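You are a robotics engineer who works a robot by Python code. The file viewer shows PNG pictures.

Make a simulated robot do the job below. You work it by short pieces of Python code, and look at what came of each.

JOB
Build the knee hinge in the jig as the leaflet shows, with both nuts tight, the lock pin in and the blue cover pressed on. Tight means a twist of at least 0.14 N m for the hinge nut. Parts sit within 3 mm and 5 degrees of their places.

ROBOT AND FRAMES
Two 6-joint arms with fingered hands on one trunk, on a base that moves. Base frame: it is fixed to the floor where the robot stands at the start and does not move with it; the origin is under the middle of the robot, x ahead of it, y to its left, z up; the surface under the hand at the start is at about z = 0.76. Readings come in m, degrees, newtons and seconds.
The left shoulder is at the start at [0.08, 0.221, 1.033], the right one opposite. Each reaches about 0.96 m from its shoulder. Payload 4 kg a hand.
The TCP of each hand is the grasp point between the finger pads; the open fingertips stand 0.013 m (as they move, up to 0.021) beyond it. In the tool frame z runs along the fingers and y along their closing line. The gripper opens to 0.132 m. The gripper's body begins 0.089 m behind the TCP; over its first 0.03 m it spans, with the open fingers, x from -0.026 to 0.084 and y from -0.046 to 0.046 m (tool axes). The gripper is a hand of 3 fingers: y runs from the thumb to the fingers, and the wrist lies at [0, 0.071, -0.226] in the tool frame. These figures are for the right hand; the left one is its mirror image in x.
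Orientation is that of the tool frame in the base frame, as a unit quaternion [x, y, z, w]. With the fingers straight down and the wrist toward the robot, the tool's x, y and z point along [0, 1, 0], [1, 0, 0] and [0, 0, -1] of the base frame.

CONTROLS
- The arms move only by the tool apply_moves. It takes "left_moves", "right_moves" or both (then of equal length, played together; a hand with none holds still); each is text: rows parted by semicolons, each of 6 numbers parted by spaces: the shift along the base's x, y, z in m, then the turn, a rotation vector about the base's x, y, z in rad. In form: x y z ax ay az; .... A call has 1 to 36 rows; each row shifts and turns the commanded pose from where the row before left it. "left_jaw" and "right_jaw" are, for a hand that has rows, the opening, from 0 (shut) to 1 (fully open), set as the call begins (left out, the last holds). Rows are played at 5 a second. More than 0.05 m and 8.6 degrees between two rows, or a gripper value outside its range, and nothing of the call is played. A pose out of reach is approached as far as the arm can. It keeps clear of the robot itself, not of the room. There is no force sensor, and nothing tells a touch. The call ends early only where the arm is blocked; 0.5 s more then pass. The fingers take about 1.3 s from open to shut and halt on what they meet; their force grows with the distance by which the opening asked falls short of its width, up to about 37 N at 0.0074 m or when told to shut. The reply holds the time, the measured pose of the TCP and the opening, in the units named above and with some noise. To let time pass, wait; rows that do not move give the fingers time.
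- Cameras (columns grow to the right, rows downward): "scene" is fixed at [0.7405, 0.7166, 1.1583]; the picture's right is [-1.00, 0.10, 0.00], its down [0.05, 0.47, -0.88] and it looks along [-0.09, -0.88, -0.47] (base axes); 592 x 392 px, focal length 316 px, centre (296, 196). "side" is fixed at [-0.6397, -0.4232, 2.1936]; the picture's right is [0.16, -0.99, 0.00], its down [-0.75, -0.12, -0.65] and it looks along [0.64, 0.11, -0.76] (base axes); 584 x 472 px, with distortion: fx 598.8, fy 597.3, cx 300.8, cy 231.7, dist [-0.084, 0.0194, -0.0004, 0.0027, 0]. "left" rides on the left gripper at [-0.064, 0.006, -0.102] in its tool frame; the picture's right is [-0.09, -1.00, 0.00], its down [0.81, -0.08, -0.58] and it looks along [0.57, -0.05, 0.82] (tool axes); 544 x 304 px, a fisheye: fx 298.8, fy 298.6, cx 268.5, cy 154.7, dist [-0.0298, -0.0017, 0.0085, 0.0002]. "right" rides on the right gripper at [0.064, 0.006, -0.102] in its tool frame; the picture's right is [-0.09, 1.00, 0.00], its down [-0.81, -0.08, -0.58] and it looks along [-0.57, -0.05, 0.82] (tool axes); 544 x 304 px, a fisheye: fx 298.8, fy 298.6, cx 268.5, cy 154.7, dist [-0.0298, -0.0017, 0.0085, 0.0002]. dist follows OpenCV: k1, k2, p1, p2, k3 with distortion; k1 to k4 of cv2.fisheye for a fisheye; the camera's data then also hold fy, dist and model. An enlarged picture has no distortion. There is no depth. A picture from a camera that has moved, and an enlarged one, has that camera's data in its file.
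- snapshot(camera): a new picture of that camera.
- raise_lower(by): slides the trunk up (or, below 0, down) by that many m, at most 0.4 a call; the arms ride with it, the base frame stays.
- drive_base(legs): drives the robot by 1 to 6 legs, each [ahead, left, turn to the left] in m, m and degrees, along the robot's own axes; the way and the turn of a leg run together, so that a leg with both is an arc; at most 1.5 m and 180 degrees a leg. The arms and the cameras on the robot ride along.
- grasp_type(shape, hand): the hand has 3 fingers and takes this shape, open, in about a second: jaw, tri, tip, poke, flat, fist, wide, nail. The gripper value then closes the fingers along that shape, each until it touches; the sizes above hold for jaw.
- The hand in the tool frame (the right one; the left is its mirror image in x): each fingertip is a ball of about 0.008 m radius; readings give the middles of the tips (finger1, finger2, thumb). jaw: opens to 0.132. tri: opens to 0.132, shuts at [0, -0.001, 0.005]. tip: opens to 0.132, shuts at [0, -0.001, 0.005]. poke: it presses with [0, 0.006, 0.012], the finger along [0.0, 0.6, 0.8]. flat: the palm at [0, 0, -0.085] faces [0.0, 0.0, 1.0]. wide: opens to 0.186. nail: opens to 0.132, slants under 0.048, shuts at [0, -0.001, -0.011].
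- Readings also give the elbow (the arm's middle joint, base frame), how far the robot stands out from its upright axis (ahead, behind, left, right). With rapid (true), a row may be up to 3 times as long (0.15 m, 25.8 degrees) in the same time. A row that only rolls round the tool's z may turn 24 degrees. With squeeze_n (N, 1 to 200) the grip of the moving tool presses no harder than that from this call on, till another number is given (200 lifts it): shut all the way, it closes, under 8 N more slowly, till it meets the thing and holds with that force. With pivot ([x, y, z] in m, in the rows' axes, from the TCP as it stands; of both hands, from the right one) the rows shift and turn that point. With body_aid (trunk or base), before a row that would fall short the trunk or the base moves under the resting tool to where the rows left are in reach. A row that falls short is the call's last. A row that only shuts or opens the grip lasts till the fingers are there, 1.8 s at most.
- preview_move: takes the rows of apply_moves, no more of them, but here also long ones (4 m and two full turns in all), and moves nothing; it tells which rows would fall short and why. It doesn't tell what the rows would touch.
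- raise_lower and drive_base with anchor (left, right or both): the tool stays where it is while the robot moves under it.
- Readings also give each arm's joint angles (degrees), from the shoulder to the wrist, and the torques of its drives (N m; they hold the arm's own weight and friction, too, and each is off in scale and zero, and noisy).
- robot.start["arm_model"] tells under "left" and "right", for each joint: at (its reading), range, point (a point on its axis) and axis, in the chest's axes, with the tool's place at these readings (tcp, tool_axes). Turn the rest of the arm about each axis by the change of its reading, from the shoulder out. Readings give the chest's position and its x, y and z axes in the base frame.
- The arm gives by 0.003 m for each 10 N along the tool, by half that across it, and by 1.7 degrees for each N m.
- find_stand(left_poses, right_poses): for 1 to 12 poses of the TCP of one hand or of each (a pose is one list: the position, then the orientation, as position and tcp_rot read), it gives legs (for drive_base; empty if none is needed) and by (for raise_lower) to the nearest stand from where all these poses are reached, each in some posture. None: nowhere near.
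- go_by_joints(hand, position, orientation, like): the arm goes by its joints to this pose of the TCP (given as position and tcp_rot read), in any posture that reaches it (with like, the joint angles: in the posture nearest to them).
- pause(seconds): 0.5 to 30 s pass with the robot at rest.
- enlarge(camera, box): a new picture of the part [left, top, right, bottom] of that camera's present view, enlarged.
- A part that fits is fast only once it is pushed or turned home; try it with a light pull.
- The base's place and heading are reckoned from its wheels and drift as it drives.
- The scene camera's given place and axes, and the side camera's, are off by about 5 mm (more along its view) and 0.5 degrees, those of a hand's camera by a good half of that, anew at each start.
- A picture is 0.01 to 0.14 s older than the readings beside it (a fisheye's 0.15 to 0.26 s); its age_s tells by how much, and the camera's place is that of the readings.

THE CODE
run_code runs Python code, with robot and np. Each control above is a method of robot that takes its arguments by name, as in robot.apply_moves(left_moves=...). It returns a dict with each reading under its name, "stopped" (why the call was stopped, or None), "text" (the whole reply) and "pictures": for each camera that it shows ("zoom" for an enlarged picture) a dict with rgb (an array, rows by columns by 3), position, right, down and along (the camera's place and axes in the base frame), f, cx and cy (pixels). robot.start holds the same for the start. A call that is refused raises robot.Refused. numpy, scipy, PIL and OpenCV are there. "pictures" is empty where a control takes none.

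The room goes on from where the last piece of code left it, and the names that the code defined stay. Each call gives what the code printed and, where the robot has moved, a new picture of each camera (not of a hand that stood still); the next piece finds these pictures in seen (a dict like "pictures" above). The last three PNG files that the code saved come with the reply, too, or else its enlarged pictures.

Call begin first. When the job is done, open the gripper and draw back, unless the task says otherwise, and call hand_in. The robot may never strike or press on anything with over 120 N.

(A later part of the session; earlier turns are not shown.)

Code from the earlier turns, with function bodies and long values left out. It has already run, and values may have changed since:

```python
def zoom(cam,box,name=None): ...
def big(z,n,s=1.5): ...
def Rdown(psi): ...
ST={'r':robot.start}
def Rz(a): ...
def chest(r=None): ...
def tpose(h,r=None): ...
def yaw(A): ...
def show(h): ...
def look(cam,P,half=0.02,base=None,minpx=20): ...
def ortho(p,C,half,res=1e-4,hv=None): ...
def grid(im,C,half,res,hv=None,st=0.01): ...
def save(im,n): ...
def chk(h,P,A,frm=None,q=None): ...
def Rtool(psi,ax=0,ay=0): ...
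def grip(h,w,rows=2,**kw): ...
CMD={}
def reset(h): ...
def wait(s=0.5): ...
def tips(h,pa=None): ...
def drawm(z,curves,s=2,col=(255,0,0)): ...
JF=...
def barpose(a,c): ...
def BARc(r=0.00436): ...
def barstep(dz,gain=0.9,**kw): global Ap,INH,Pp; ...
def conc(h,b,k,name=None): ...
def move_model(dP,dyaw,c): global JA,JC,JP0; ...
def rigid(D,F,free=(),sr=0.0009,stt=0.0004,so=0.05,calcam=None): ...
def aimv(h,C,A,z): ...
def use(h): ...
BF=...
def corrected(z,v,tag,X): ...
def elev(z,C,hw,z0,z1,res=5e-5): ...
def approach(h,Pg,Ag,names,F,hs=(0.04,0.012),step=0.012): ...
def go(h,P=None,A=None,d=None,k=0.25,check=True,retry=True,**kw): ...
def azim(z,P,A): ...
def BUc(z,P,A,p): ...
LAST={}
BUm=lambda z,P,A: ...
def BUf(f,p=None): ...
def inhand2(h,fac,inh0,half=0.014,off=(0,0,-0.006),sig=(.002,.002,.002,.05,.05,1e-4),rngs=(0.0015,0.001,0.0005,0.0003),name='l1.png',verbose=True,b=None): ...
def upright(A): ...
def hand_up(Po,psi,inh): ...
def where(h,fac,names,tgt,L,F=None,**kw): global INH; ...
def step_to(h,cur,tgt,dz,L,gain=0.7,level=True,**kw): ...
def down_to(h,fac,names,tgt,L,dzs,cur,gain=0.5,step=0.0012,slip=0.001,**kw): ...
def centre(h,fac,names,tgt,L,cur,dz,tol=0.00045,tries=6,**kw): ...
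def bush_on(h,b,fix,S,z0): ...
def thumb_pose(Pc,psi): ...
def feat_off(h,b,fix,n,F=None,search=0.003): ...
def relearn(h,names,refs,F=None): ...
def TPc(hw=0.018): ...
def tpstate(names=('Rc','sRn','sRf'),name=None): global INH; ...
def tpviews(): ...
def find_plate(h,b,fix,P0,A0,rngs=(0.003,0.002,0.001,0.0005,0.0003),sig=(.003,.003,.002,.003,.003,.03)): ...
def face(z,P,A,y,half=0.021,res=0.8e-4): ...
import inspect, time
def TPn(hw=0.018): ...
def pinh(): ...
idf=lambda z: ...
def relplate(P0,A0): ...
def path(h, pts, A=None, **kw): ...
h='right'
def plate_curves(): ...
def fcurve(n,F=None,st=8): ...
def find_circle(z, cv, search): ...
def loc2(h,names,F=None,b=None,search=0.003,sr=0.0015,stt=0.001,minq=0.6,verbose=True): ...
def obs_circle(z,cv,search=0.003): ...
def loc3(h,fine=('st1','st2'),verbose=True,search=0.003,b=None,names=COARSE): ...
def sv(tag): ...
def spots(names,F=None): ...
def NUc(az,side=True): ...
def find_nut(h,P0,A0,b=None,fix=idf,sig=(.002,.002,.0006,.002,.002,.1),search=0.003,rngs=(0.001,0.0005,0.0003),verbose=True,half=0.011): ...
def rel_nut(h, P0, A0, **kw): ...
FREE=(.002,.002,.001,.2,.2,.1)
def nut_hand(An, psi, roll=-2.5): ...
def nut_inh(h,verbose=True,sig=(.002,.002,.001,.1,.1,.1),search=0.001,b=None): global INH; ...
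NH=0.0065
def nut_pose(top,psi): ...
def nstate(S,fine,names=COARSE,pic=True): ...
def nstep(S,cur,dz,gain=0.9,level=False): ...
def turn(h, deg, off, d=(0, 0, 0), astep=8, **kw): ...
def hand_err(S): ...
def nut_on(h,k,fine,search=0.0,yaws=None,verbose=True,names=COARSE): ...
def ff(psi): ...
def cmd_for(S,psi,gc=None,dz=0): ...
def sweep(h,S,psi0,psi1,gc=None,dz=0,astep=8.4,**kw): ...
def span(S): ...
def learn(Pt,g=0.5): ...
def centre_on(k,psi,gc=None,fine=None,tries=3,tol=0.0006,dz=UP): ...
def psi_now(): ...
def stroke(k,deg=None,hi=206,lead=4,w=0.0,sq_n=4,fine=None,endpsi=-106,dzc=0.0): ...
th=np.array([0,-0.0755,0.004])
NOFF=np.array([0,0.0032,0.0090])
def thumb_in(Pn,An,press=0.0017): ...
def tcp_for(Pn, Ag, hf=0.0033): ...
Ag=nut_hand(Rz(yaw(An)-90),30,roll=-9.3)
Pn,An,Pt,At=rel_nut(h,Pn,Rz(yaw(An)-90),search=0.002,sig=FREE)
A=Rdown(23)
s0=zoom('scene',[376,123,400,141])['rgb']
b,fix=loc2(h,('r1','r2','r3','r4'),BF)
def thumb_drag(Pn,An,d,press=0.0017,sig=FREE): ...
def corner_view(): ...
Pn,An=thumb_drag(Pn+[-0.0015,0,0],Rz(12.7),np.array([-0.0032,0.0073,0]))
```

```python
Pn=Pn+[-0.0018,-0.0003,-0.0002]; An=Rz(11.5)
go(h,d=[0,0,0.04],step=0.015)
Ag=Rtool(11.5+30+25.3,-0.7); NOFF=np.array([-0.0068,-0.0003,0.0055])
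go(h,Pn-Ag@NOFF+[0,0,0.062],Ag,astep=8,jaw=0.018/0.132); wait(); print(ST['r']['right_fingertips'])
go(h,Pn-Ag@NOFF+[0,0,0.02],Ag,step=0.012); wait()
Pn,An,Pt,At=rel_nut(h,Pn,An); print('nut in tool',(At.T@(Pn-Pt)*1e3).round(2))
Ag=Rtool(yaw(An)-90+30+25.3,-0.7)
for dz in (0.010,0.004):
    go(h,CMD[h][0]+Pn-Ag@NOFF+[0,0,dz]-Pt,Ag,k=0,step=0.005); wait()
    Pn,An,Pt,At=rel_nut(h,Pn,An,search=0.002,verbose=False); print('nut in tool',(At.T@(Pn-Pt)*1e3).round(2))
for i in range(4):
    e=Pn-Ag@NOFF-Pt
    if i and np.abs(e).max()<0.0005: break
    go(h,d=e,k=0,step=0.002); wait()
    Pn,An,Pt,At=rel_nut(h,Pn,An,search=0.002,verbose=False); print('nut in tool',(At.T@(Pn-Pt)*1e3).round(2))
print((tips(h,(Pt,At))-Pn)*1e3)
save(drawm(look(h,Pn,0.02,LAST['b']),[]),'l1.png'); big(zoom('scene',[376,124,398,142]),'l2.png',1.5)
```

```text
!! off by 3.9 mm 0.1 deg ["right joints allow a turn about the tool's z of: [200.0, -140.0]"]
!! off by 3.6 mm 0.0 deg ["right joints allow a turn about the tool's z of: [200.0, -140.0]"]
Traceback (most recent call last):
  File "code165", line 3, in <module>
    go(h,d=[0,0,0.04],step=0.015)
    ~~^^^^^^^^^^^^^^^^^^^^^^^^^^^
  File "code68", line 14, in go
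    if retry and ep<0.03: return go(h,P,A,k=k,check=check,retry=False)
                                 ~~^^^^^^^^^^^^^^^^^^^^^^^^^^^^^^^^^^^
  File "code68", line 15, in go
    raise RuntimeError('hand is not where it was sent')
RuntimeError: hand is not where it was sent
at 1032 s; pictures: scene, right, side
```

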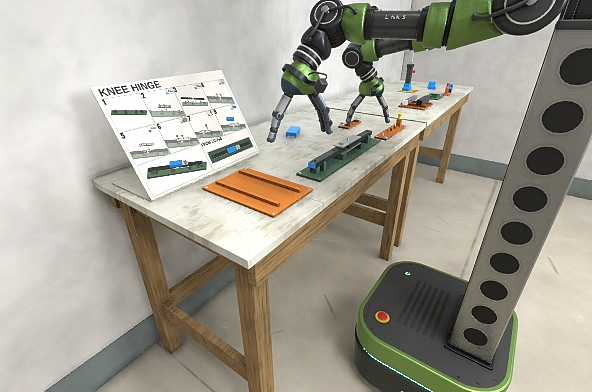

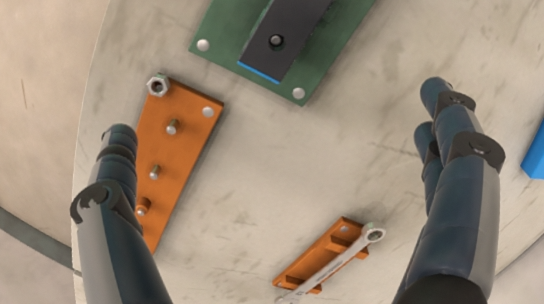

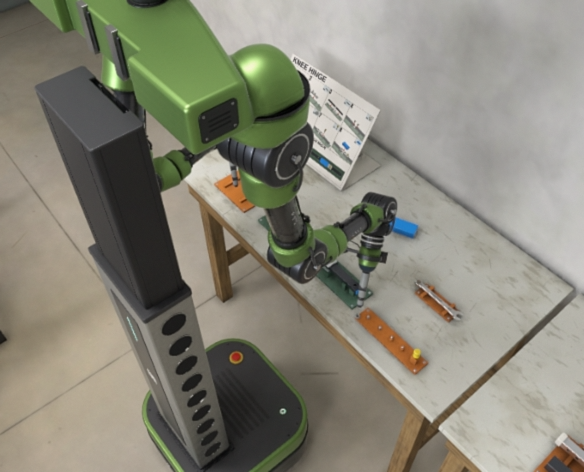

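```python
X=[]
for i in range(6): wait(); X.append(tpose(h)[0])
print((np.array(X)*1e3).round(1),CMD[h][0]*1e3, ST['r']['robot x, y, heading'] if 'robot x, y, heading' in ST['r'] else '', chest()[0])
src=inspect.getsource(go).replace('ep>0.0032','ep>0.0045'); exec(src)
CMD[h][0]=np.mean(X,0)
Ag=Rtool(11.5+30+25.3,-0.7); NOFF=np.array([-0.0068,-0.0003,0.0055])
go(h,Pn-Ag@NOFF+[0,0,0.062],Ag,astep=8,jaw=0.018/0.132); wait(); print(ST['r']['right_fingertips'])
go(h,Pn-Ag@NOFF+[0,0,0.02],Ag,step=0.012); wait()
Pn,An,Pt,At=rel_nut(h,Pn,An); print('nut in tool',(At.T@(Pn-Pt)*1e3).round(2))
Ag=Rtool(yaw(An)-90+30+25.3,-0.7)
for dz in (0.010,0.004):
    go(h,CMD[h][0]+Pn-Ag@NOFF+[0,0,dz]-Pt,Ag,k=0,step=0.005); wait()
    Pn,An,Pt,At=rel_nut(h,Pn,An,search=0.002,verbose=False); print('nut in tool',(At.T@(Pn-Pt)*1e3).round(2))
for i in range(4):
    e=Pn-Ag@NOFF-Pt
    if i and np.abs(e).max()<0.0005: break
    go(h,d=e,k=0,step=0.002); wait()
    Pn,An,Pt,At=rel_nut(h,Pn,An,search=0.002,verbose=False); print('nut in tool',(At.T@(Pn-Pt)*1e3).round(2))
print((tips(h,(Pt,At))-Pn)*1e3)
save(drawm(look(h,Pn,0.02,LAST['b']),[]),'l1.png'); big(zoom('scene',[376,124,398,142]),'l2.png',1.5)
```

```text
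[[ 561.3 -108.4  840.9]
 [ 561.3 -108.4  840.8]
 [ 561.3 -108.4  840.8]
 [ 561.3 -108.4  840.8]
 [ 561.3 -108.4  840.8]
 [ 561.3 -108.4  840.8]] [ 561.7964 -108.8212  840.4   ] [0.157, -0.0314, -40.2] [ 0.1603 -0.0329  1.5551]
[[0.0116, 0.0175, 0.0039], [-0.0124, 0.0171, 0.0043], [-0.0002, -0.0175, 0.0024]]
edges 126 median err mm 0.010 inl 0.92
nut [ 497.5  -150.31  772.71] yaw 11.9 tilt [-0. -0.] sd [0.15 0.07 0.32] [0.1 0.1 0.8]
nut in tool [-6.29 -1.17 24.05]
nut in tool [-7.85 -0.17 15.11]
nut in tool [-6.45 -0.24  9.55]
nut in tool [-6.04 -0.95  6.06]
nut in tool [-6.37  0.28  5.32]
nut in tool [-6.79  0.22  5.1 ]
[[-10.237   22.9894   0.4189]
 [ 11.7229  13.0424   0.1378]
 [-12.8455 -14.456    0.0426]]
at 1045 s; pictures: scene, right, side, l1.png, l2.png
```

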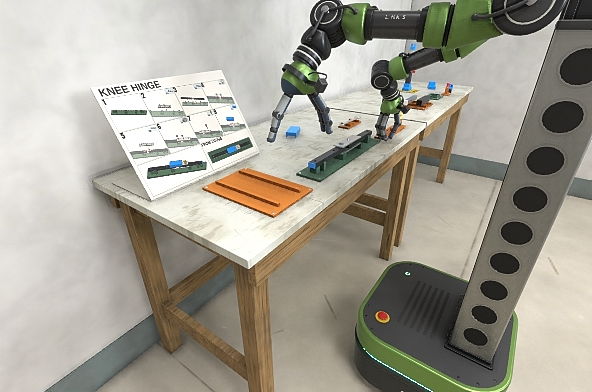

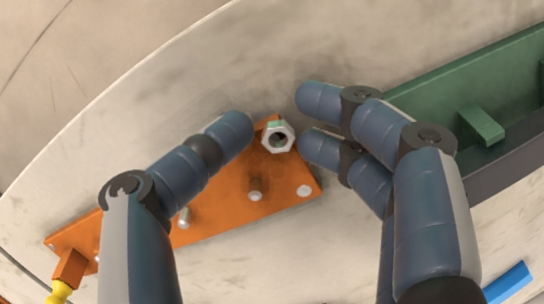

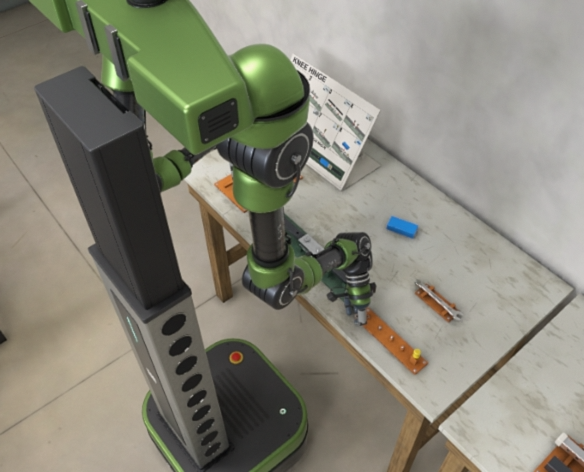

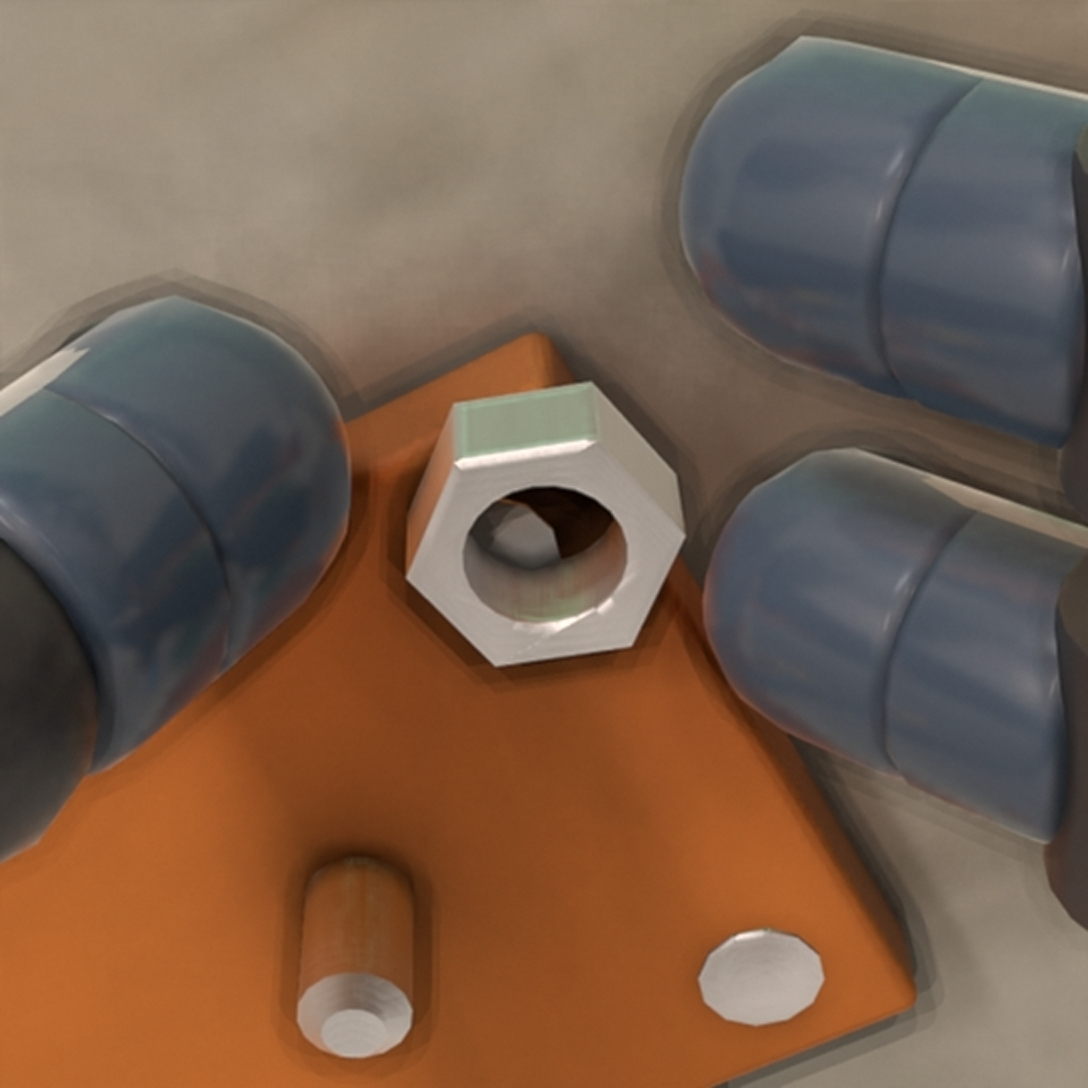

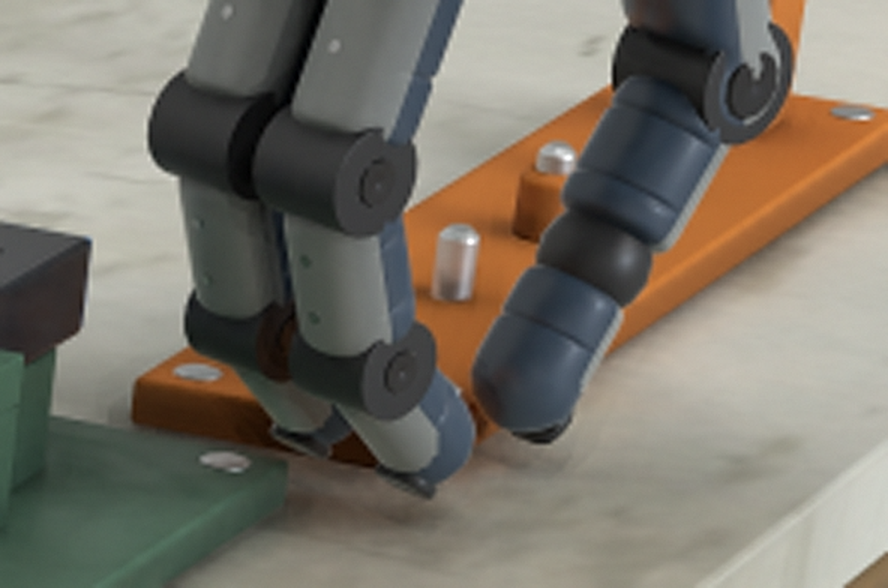

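```python
import inspect
h='right'
Pn,An,Pt,At=rel_nut(h,Pn,An,sig=(.002,.002,.0006,.002,.002,.1)); print((At.T@(Pn-Pt)*1e3).round(2)); save(LAST['img'],'a.png')
grip(h,0.0075,rows=3,squeeze_n=3); wait(); print(ST['r']['right_fingertips'],ST['r']['right_width'])
INH=(At.T@(Pn-Pt),At.T@An); nut_inh(h); save(LAST['img'],'b.png')
big(zoom('scene',[376,124,398,142]),'c.png',1.5)
```

```text
edges 126 median err mm 0.008 inl 0.93
nut [ 497.28 -150.96  773.53] yaw 11.8 tilt [-0. -0.] sd [0.16 0.07 0.28] [0.1 0.1 0.8]
[-6.77  0.22  5.08]
[[0.0124, 0.01, 0.006], [-0.0114, 0.0129, 0.0047], [0.0005, -0.0127, 0.0034]] 0.0096
in hand [-6.6  -0.16  4.9 ] tilt x,y [-1.   2.3] twist 27.6 sd [0.2  0.1  0.36] [0.7 0.7 1. ] w 0.0096
at 1046 s; pictures: scene, right, side, a.png, b.png, c.png
```

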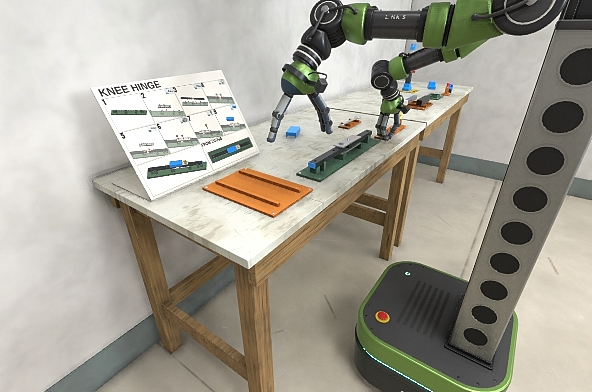

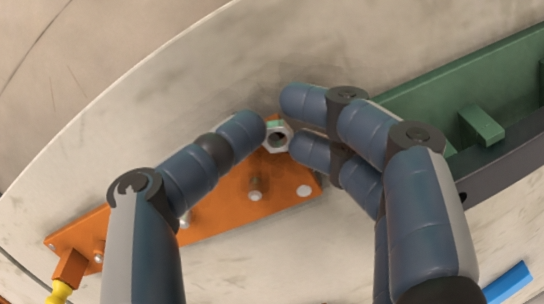

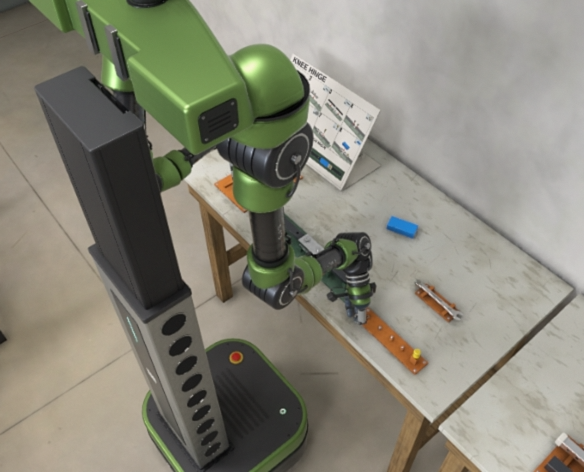

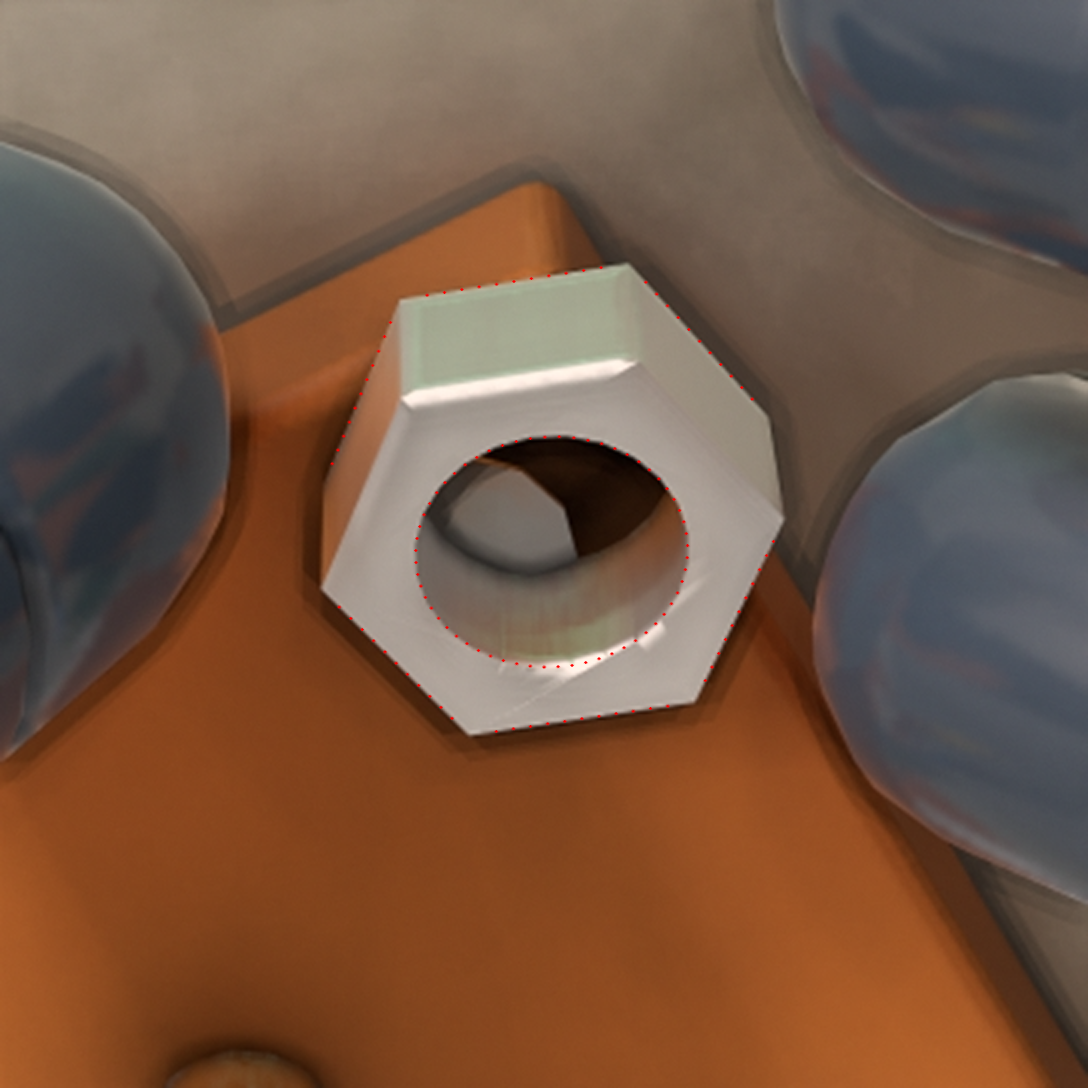

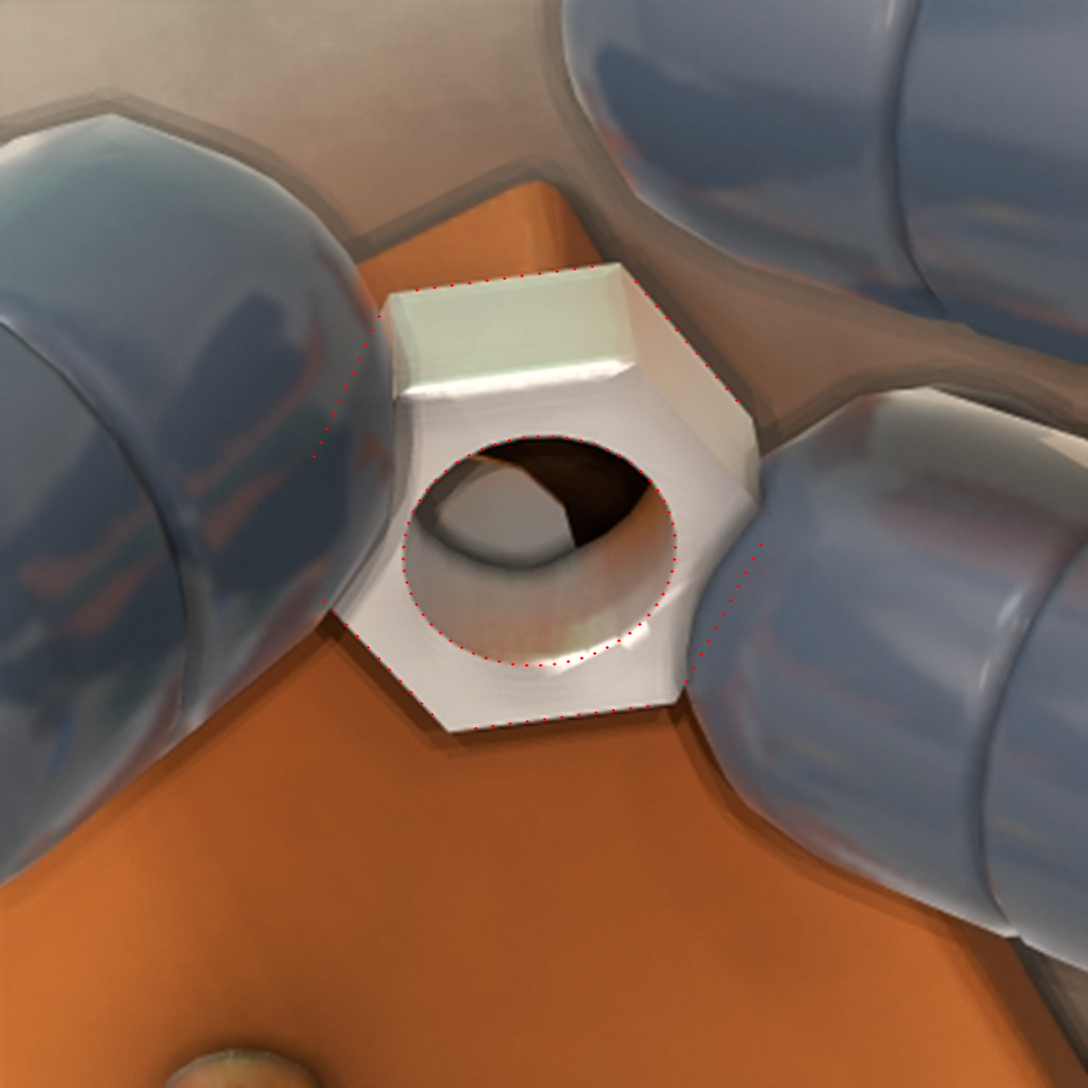

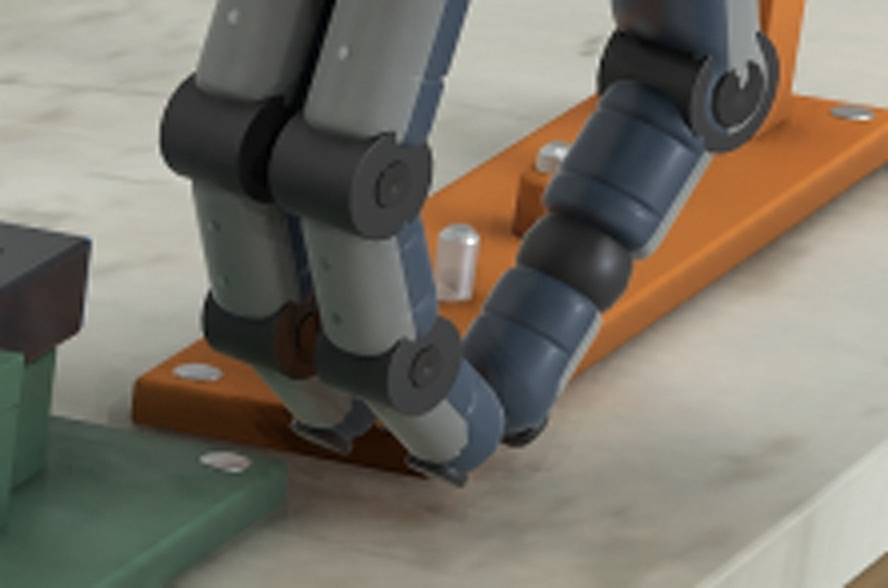

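```python
P,A=CMD[h]; path(h,[(P+[0,0,0.003],3)]); wait(); print(ST['r']['right_fingertips'],ST['r']['right_width'])
Pq,Aq,_,_=nut_inh(h); print(Pq*1e3,np.degrees(Aq[:2,2])); save(LAST['img'],'b.png')
```

```text
[[0.0124, 0.01, 0.006], [-0.0117, 0.0114, 0.0043], [0.0005, -0.0127, 0.0034]] 0.0095
in hand [-6.56 -0.24  4.82] tilt x,y [-0.9  2.3] twist 27.8 sd [0.2  0.1  0.36] [0.7 0.7 1. ] w 0.0095
[ 497.6093 -149.2767  776.7876] [1.3726 1.0755]
at 1047 s; pictures: scene, right, side, b.png
```

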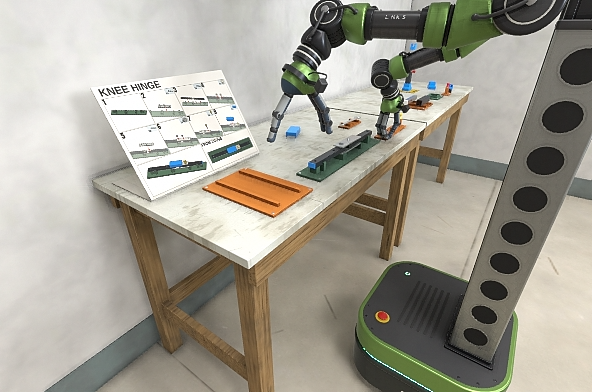

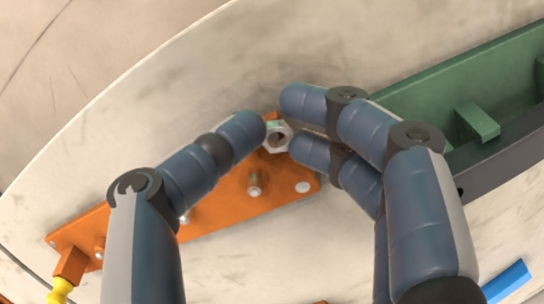

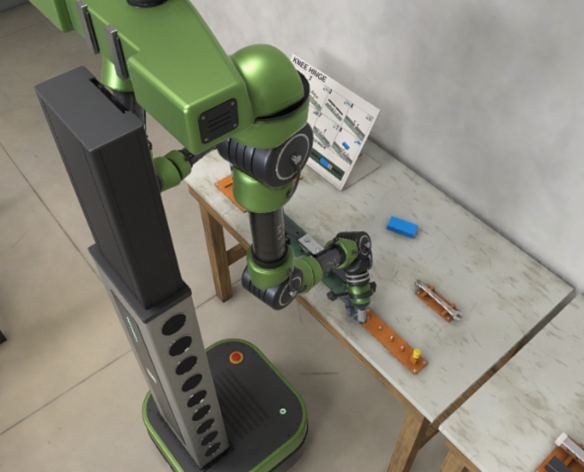

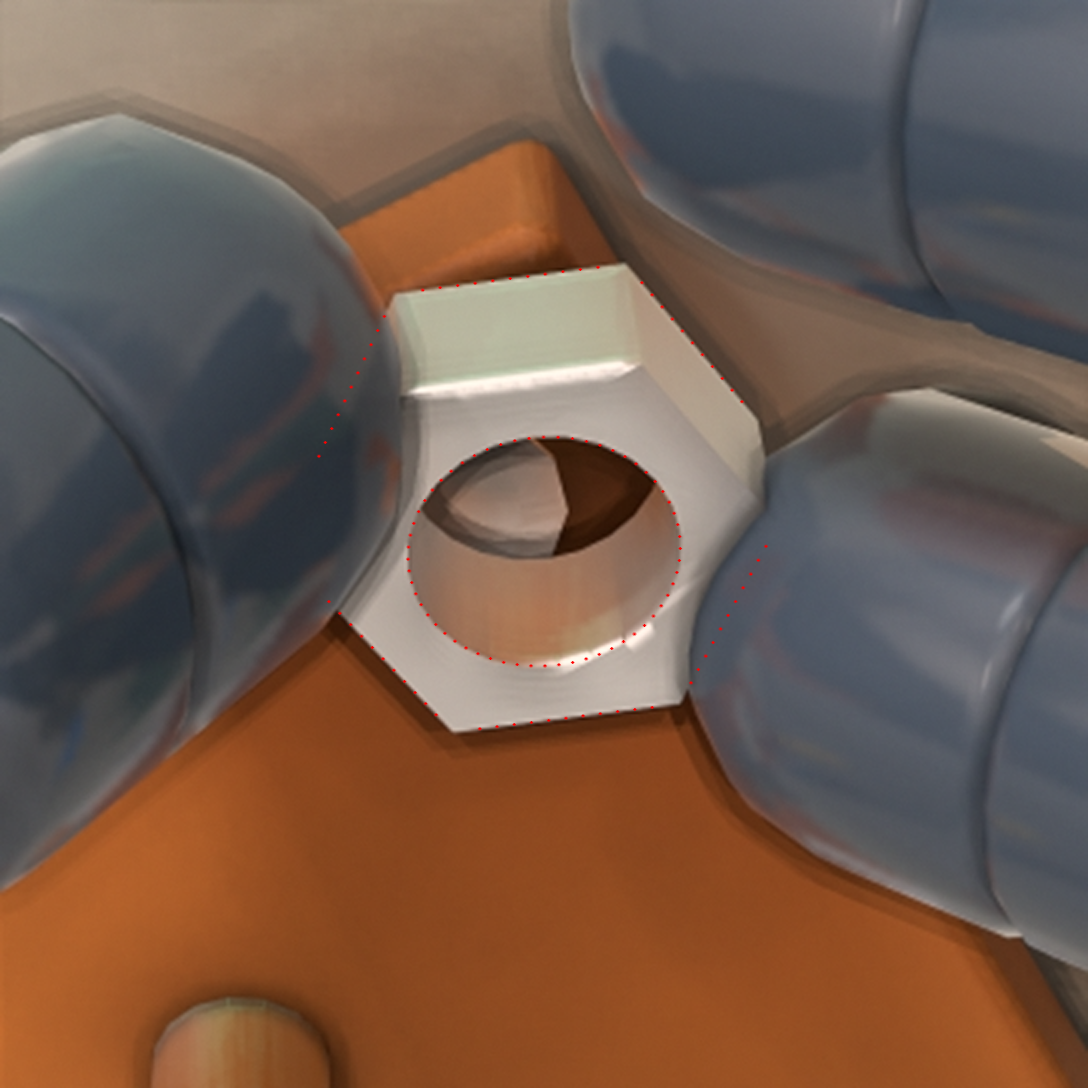

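```python
S1=JF['st1'][0]; S2=JF['st2'][0]; print(S1,S2)
P0,A0=CMD[h]; P1=P0.copy(); P1[2]=0.843
c=chk(h,P1,A0); print(c)
P2,A2=nut_pose(S2+[0,0,NH+0.014],yaw(A0)); c=chk(h,P2,A2,frm=(P1,A0),q=c[1]); print(P2,c)
fr_=(P2,A2)
for ps in [100,130,160,190,200,205,210,215]:
    P3,A3=nut_pose(S2+[0,0,NH+0.014],ps); c=chk(h,P3,A3,frm=fr_,q=c[1]); fr_=(P3,A3); print(ps,c)
```

```text
[0.5452 0.1252 0.8168] [0.5462 0.0751 0.8169]
(np.float64(14.8), array([ -10.4,   -9.6,    0. ,   87.1,  -32.3, -100.2,  -55.6]), np.float64(1.179))
[0.5401 0.0777 0.8421] (np.float64(6.6), array([ -38.7,   12.4,    0. ,   62.1,  -18. , -107.7,  -28. ]), np.float64(1.179))
100 (np.float64(8.9), array([-41.6,   7.5,   0. ,  68.6, -31.7, -96.7, -55.4]), np.float64(1.189))
130 (np.float64(21.8), array([-42.3,   2.1,   0. ,  75.1, -38.1, -81. , -79.3]), np.float64(1.183))
160 (np.float64(38.6), array([ -40.3,   -2.6,    0. ,   80.3,  -36.6,  -62.1, -105.7]), np.float64(1.18))
190 (np.float64(29.5), array([ -35.8,   -5.4,    0. ,   83.2,  -21.5,  -45. , -142.5]), np.float64(1.179))
200 (np.float64(13.3), array([ -33.9,   -5.7,    0. ,   83.5,  -12.1,  -41.6, -158.7]), np.float64(1.179))
205 (np.float64(4.6), array([ -33. ,   -5.7,    0. ,   83.5,   -6.8,  -40.7, -167.4]), np.float64(1.179))
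210 (np.float64(-4.3), array([ -32. ,   -5.6,    0. ,   83.5,   -1.3,  -40.3, -176.3]), np.float64(1.179))
215 (np.float64(-13.3), array([ -31.1,   -5.5,    0. ,   83.3,    4.4,  -40.4, -185.3]), np.float64(1.179))
at 1047 s; pictures: none, as the robot has not moved
```

```python
go(h,P1,A0,k=0,n=8); wait(); nut_inh(h)
P2b,A2b=nut_pose(S2+[0,0,NH+0.014],100)
go(h,P2b,A2b,k=0,n=16); wait(); nut_inh(h)
turn(h,100,INH[0]); wait(); show(h)
cur=nstate(S2,('st1',))
```

```text
in hand [-6.56 -0.23  4.82] tilt x,y [-0.8  2.3] twist 27.8 sd [0.2  0.1  0.36] [0.7 0.7 1. ] w 0.0095
in hand [-6.54 -0.26  4.73] tilt x,y [-1.   2.2] twist 27.7 sd [0.23 0.06 0.37] [0.8 0.6 1.1] w 0.0095
right P [0.5482 0.0683 0.8401] psi 199.67 z-axis [-0.0363  0.0033 -0.9993] w 0.0095 q [-34.0, -6.2, 0.0, 83.8, -12.8, -41.1, -157.9] t 1058.4
loc ['lock', 'sLn', 'sLf', 'Lb', 'Lc', 'st1'] {'st1': 1.0} rot [0.03 0.02 0.1 ] t [ 1.2  -0.62  1.14] res [0.02 0.03 0.06 0.1  0.04 0.06]
in hand [-6.55 -0.27  4.8 ] tilt x,y [-1.   2.5] twist 27.7 sd [0.11 0.26 0.44] [0.7 1.  1.2] w 0.0095
  bottom-stud top [ 0.51 -3.14 12.39] tilt [-0.5 -0.1] yaw 22.1
at 1058 s; pictures: scene, right, side, l1.png, l2.png
```

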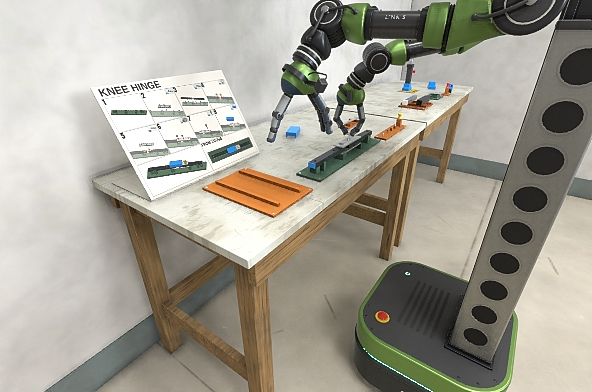

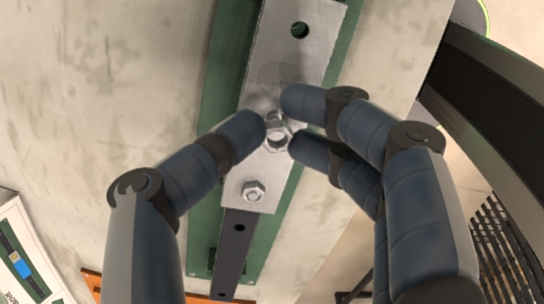

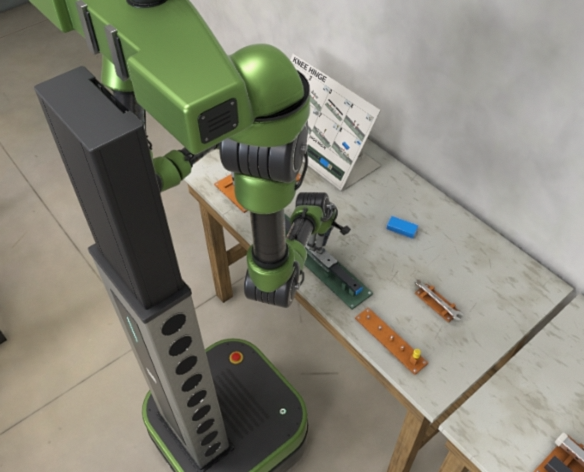

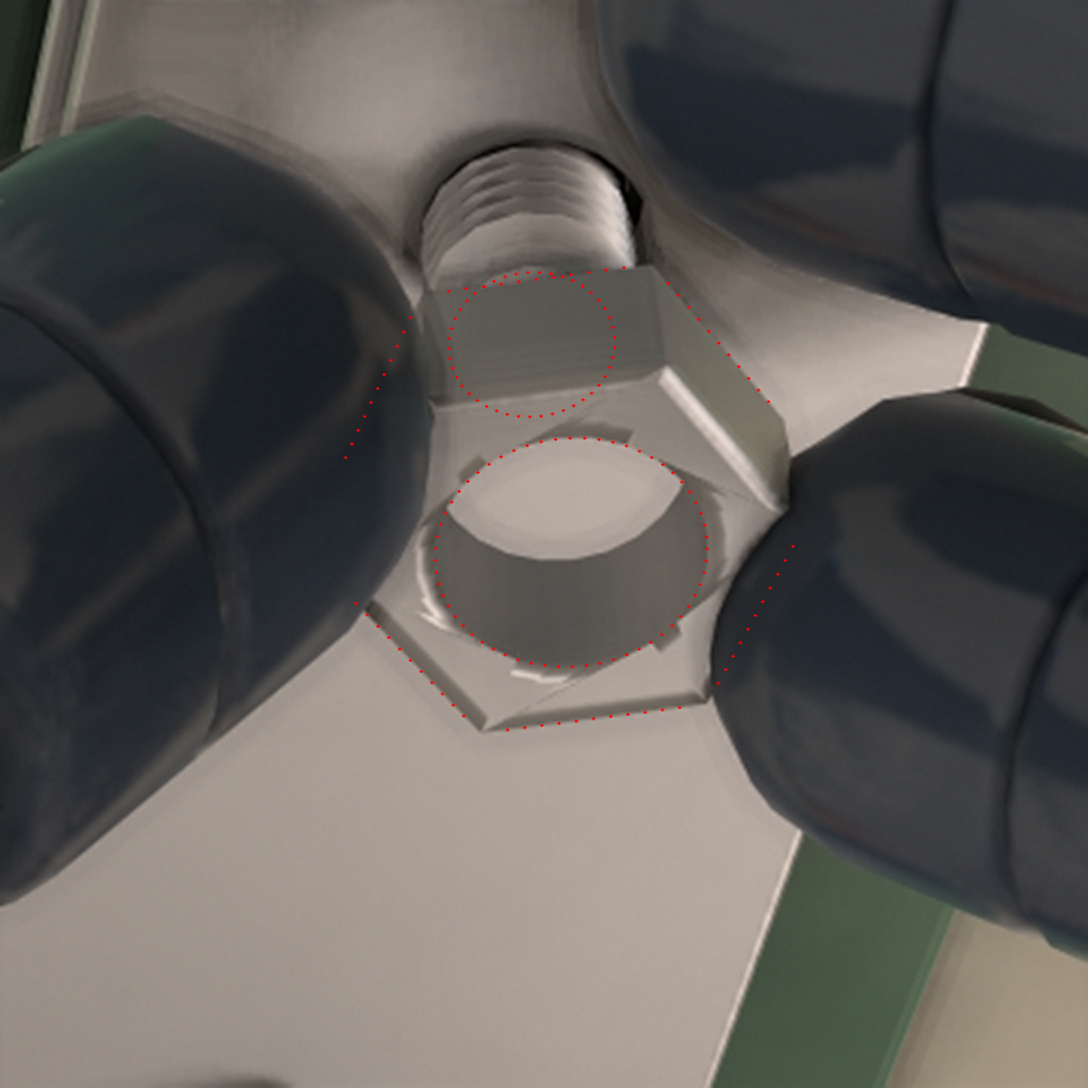

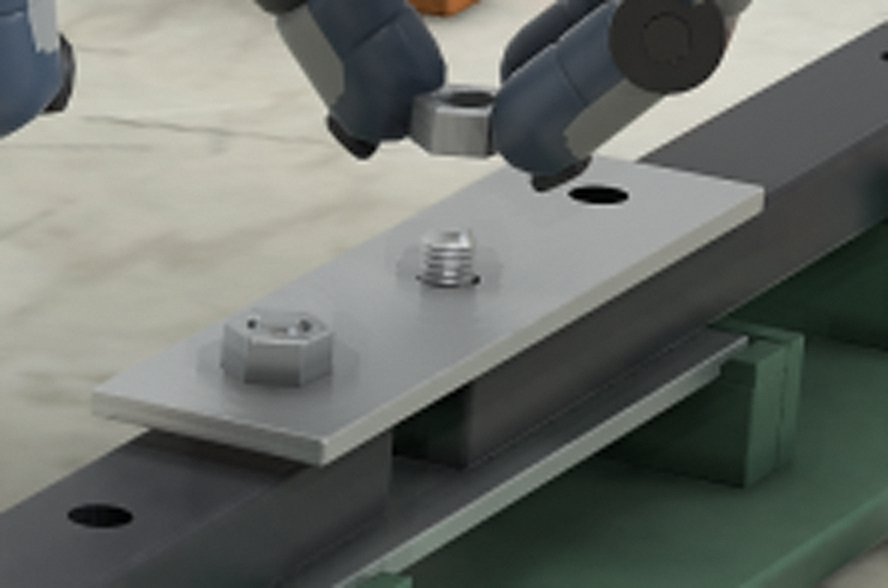

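```python
nstep(S2,cur,0.004,gain=1.0); cur=nstate(S2,('st1',),pic=False)
nstep(S2,cur,0.0012); cur=nstate(S2,('st1',))
```

```text
loc ['lock', 'sLn', 'sLf', 'Lb', 'Lc', 'st1'] {'st1': 1.0} rot [ 0.   -0.08  0.15] t [ 0.25 -0.41  1.23] res [0.02 0.05 0.06 0.1  0.05 0.06]
in hand [-6.63 -0.28  4.91] tilt x,y [-1.   2.3] twist 27.5 sd [0.1  0.23 0.38] [0.8 0.9 1.1] w 0.0095
  bottom-stud top [-0.52  0.06  4.09] tilt [-0.3  0. ] yaw 22.2
loc ['lock', 'sLn', 'sLf', 'Lb', 'st1'] {'st1': 1.0} rot [-0.03 -0.06  0.13] t [ 0.25 -1.77  1.23] res [0.02 0.03 0.06 0.09 0.06]
in hand [-6.58 -0.27  4.85] tilt x,y [-0.9  2.5] twist 27.6 sd [0.09 0.22 0.37] [0.7 0.9 1. ] w 0.0095
  bottom-stud top [-0.12 -0.5   1.05] tilt [-0.5 -0.1] yaw 22.1
at 1061 s; pictures: scene, right, side, l1.png, l2.png
```

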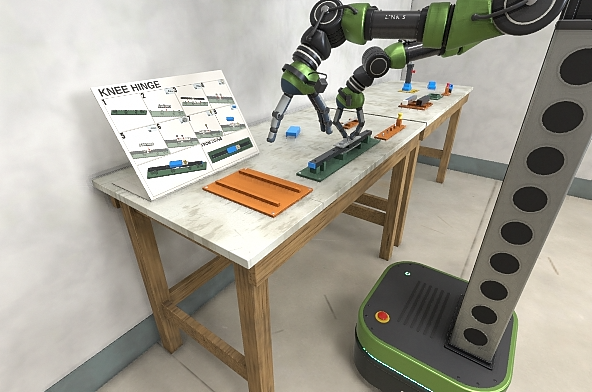

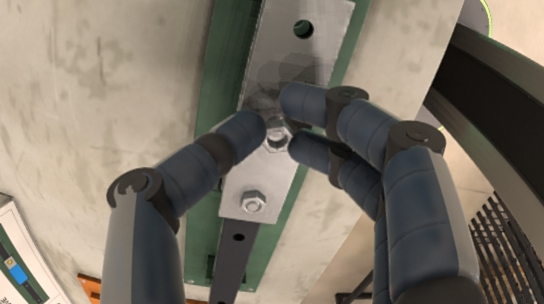

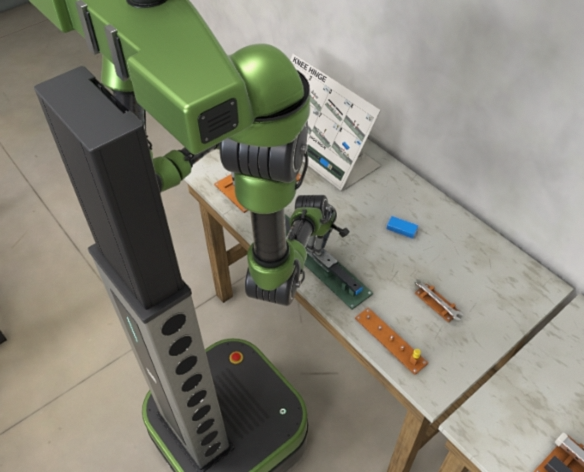

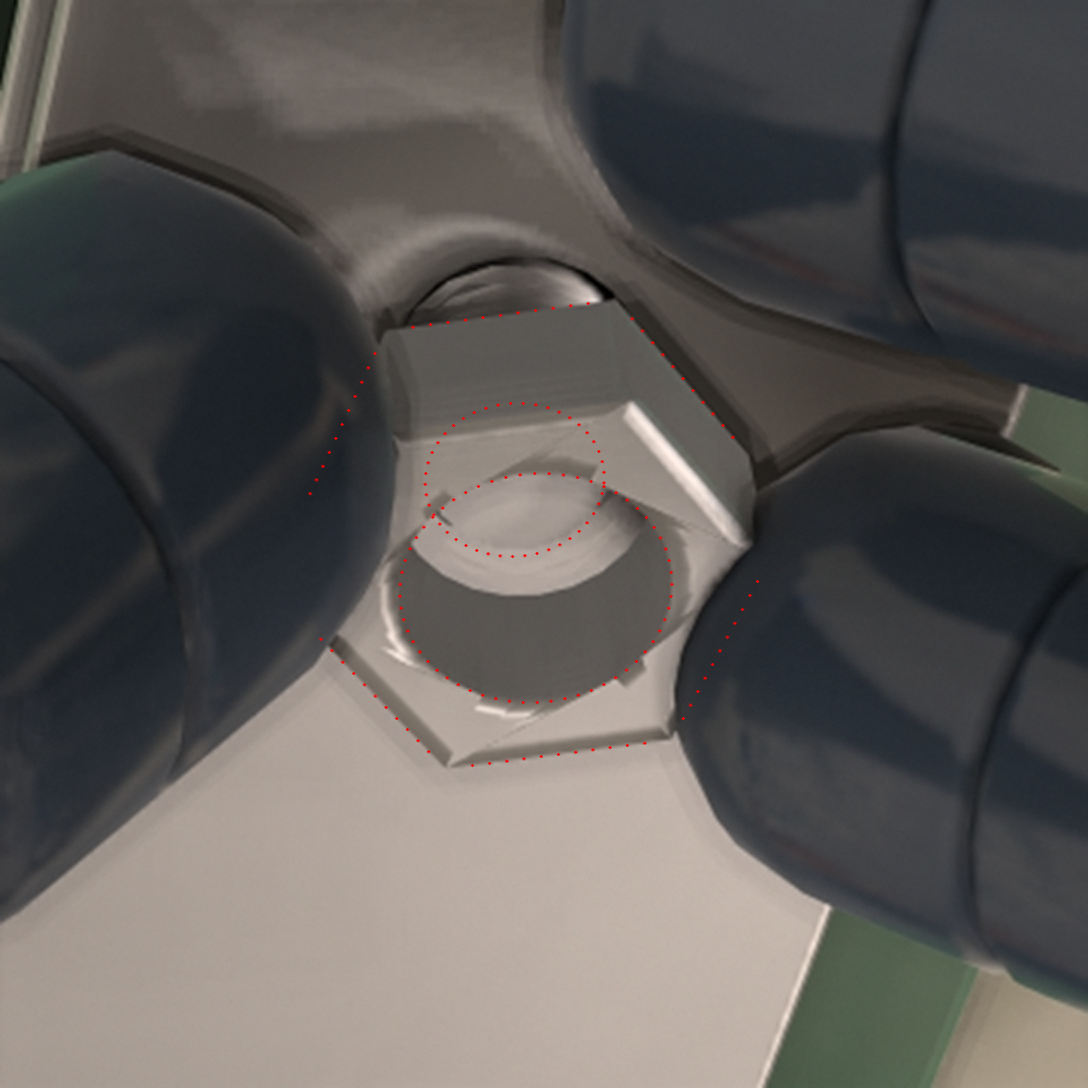

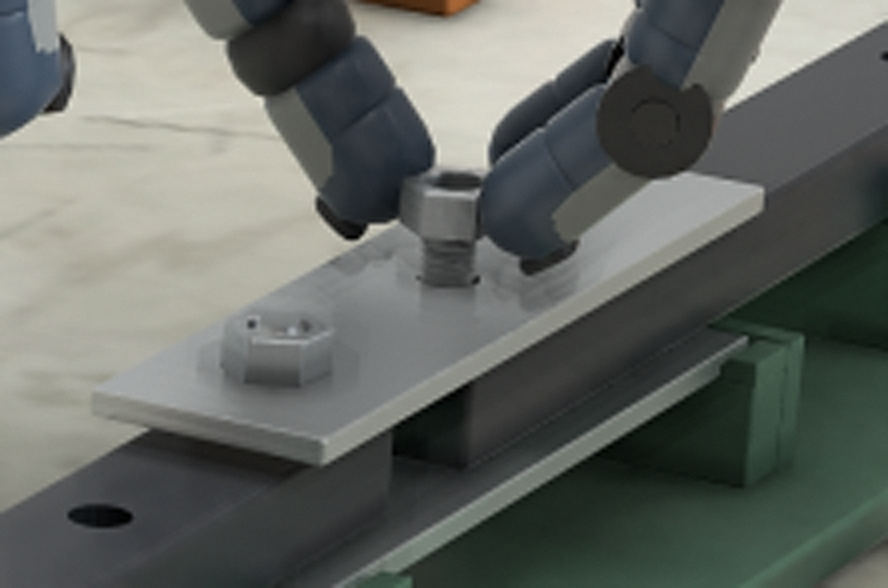

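```python
nstep(S2,cur,-0.0003); cur=nstate(S2,('st1',),pic=False)
nstep(S2,cur,-0.0014,gain=0.6); cur=nstate(S2,('st1',)); print(ST['r']['right_fingertips'])
```

```text
loc ['lock', 'sLn', 'sLf', 'Lb', 'st1'] {'st1': 1.0} rot [ 0.06 -0.04  0.13] t [ 0.34 -0.31  1.19] res [0.01 0.03 0.07 0.1  0.06]
in hand [-5.96  0.04  4.8 ] tilt x,y [-0.9  2.5] twist 26.7 sd [0.09 0.22 0.37] [0.6 0.9 1. ] w 0.0095
  bottom-stud top [ 0.11 -0.33  0.55] tilt [-0.4 -0.1] yaw 23.0
loc ['lock', 'sLn', 'sLf', 'Lb', 'st1'] {'st1': 1.0} rot [-0.   -0.03  0.08] t [ 0.57 -1.17  0.85] res [0.02 0.03 0.07 0.1  0.06]
in hand [-4.22  0.47  4.28] tilt x,y [-1.2  2.4] twist 24.6 sd [0.1  0.22 0.38] [0.7 0.9 1.1] w 0.0095
  bottom-stud top [ 0.17 -0.81 -0.87] tilt [-0.5  0.1] yaw 25.1
[[0.0124, 0.01, 0.006], [-0.0117, 0.0114, 0.0043], [0.0001, -0.0128, 0.0028]]
at 1063 s; pictures: scene, side, l1.png, l2.png
```

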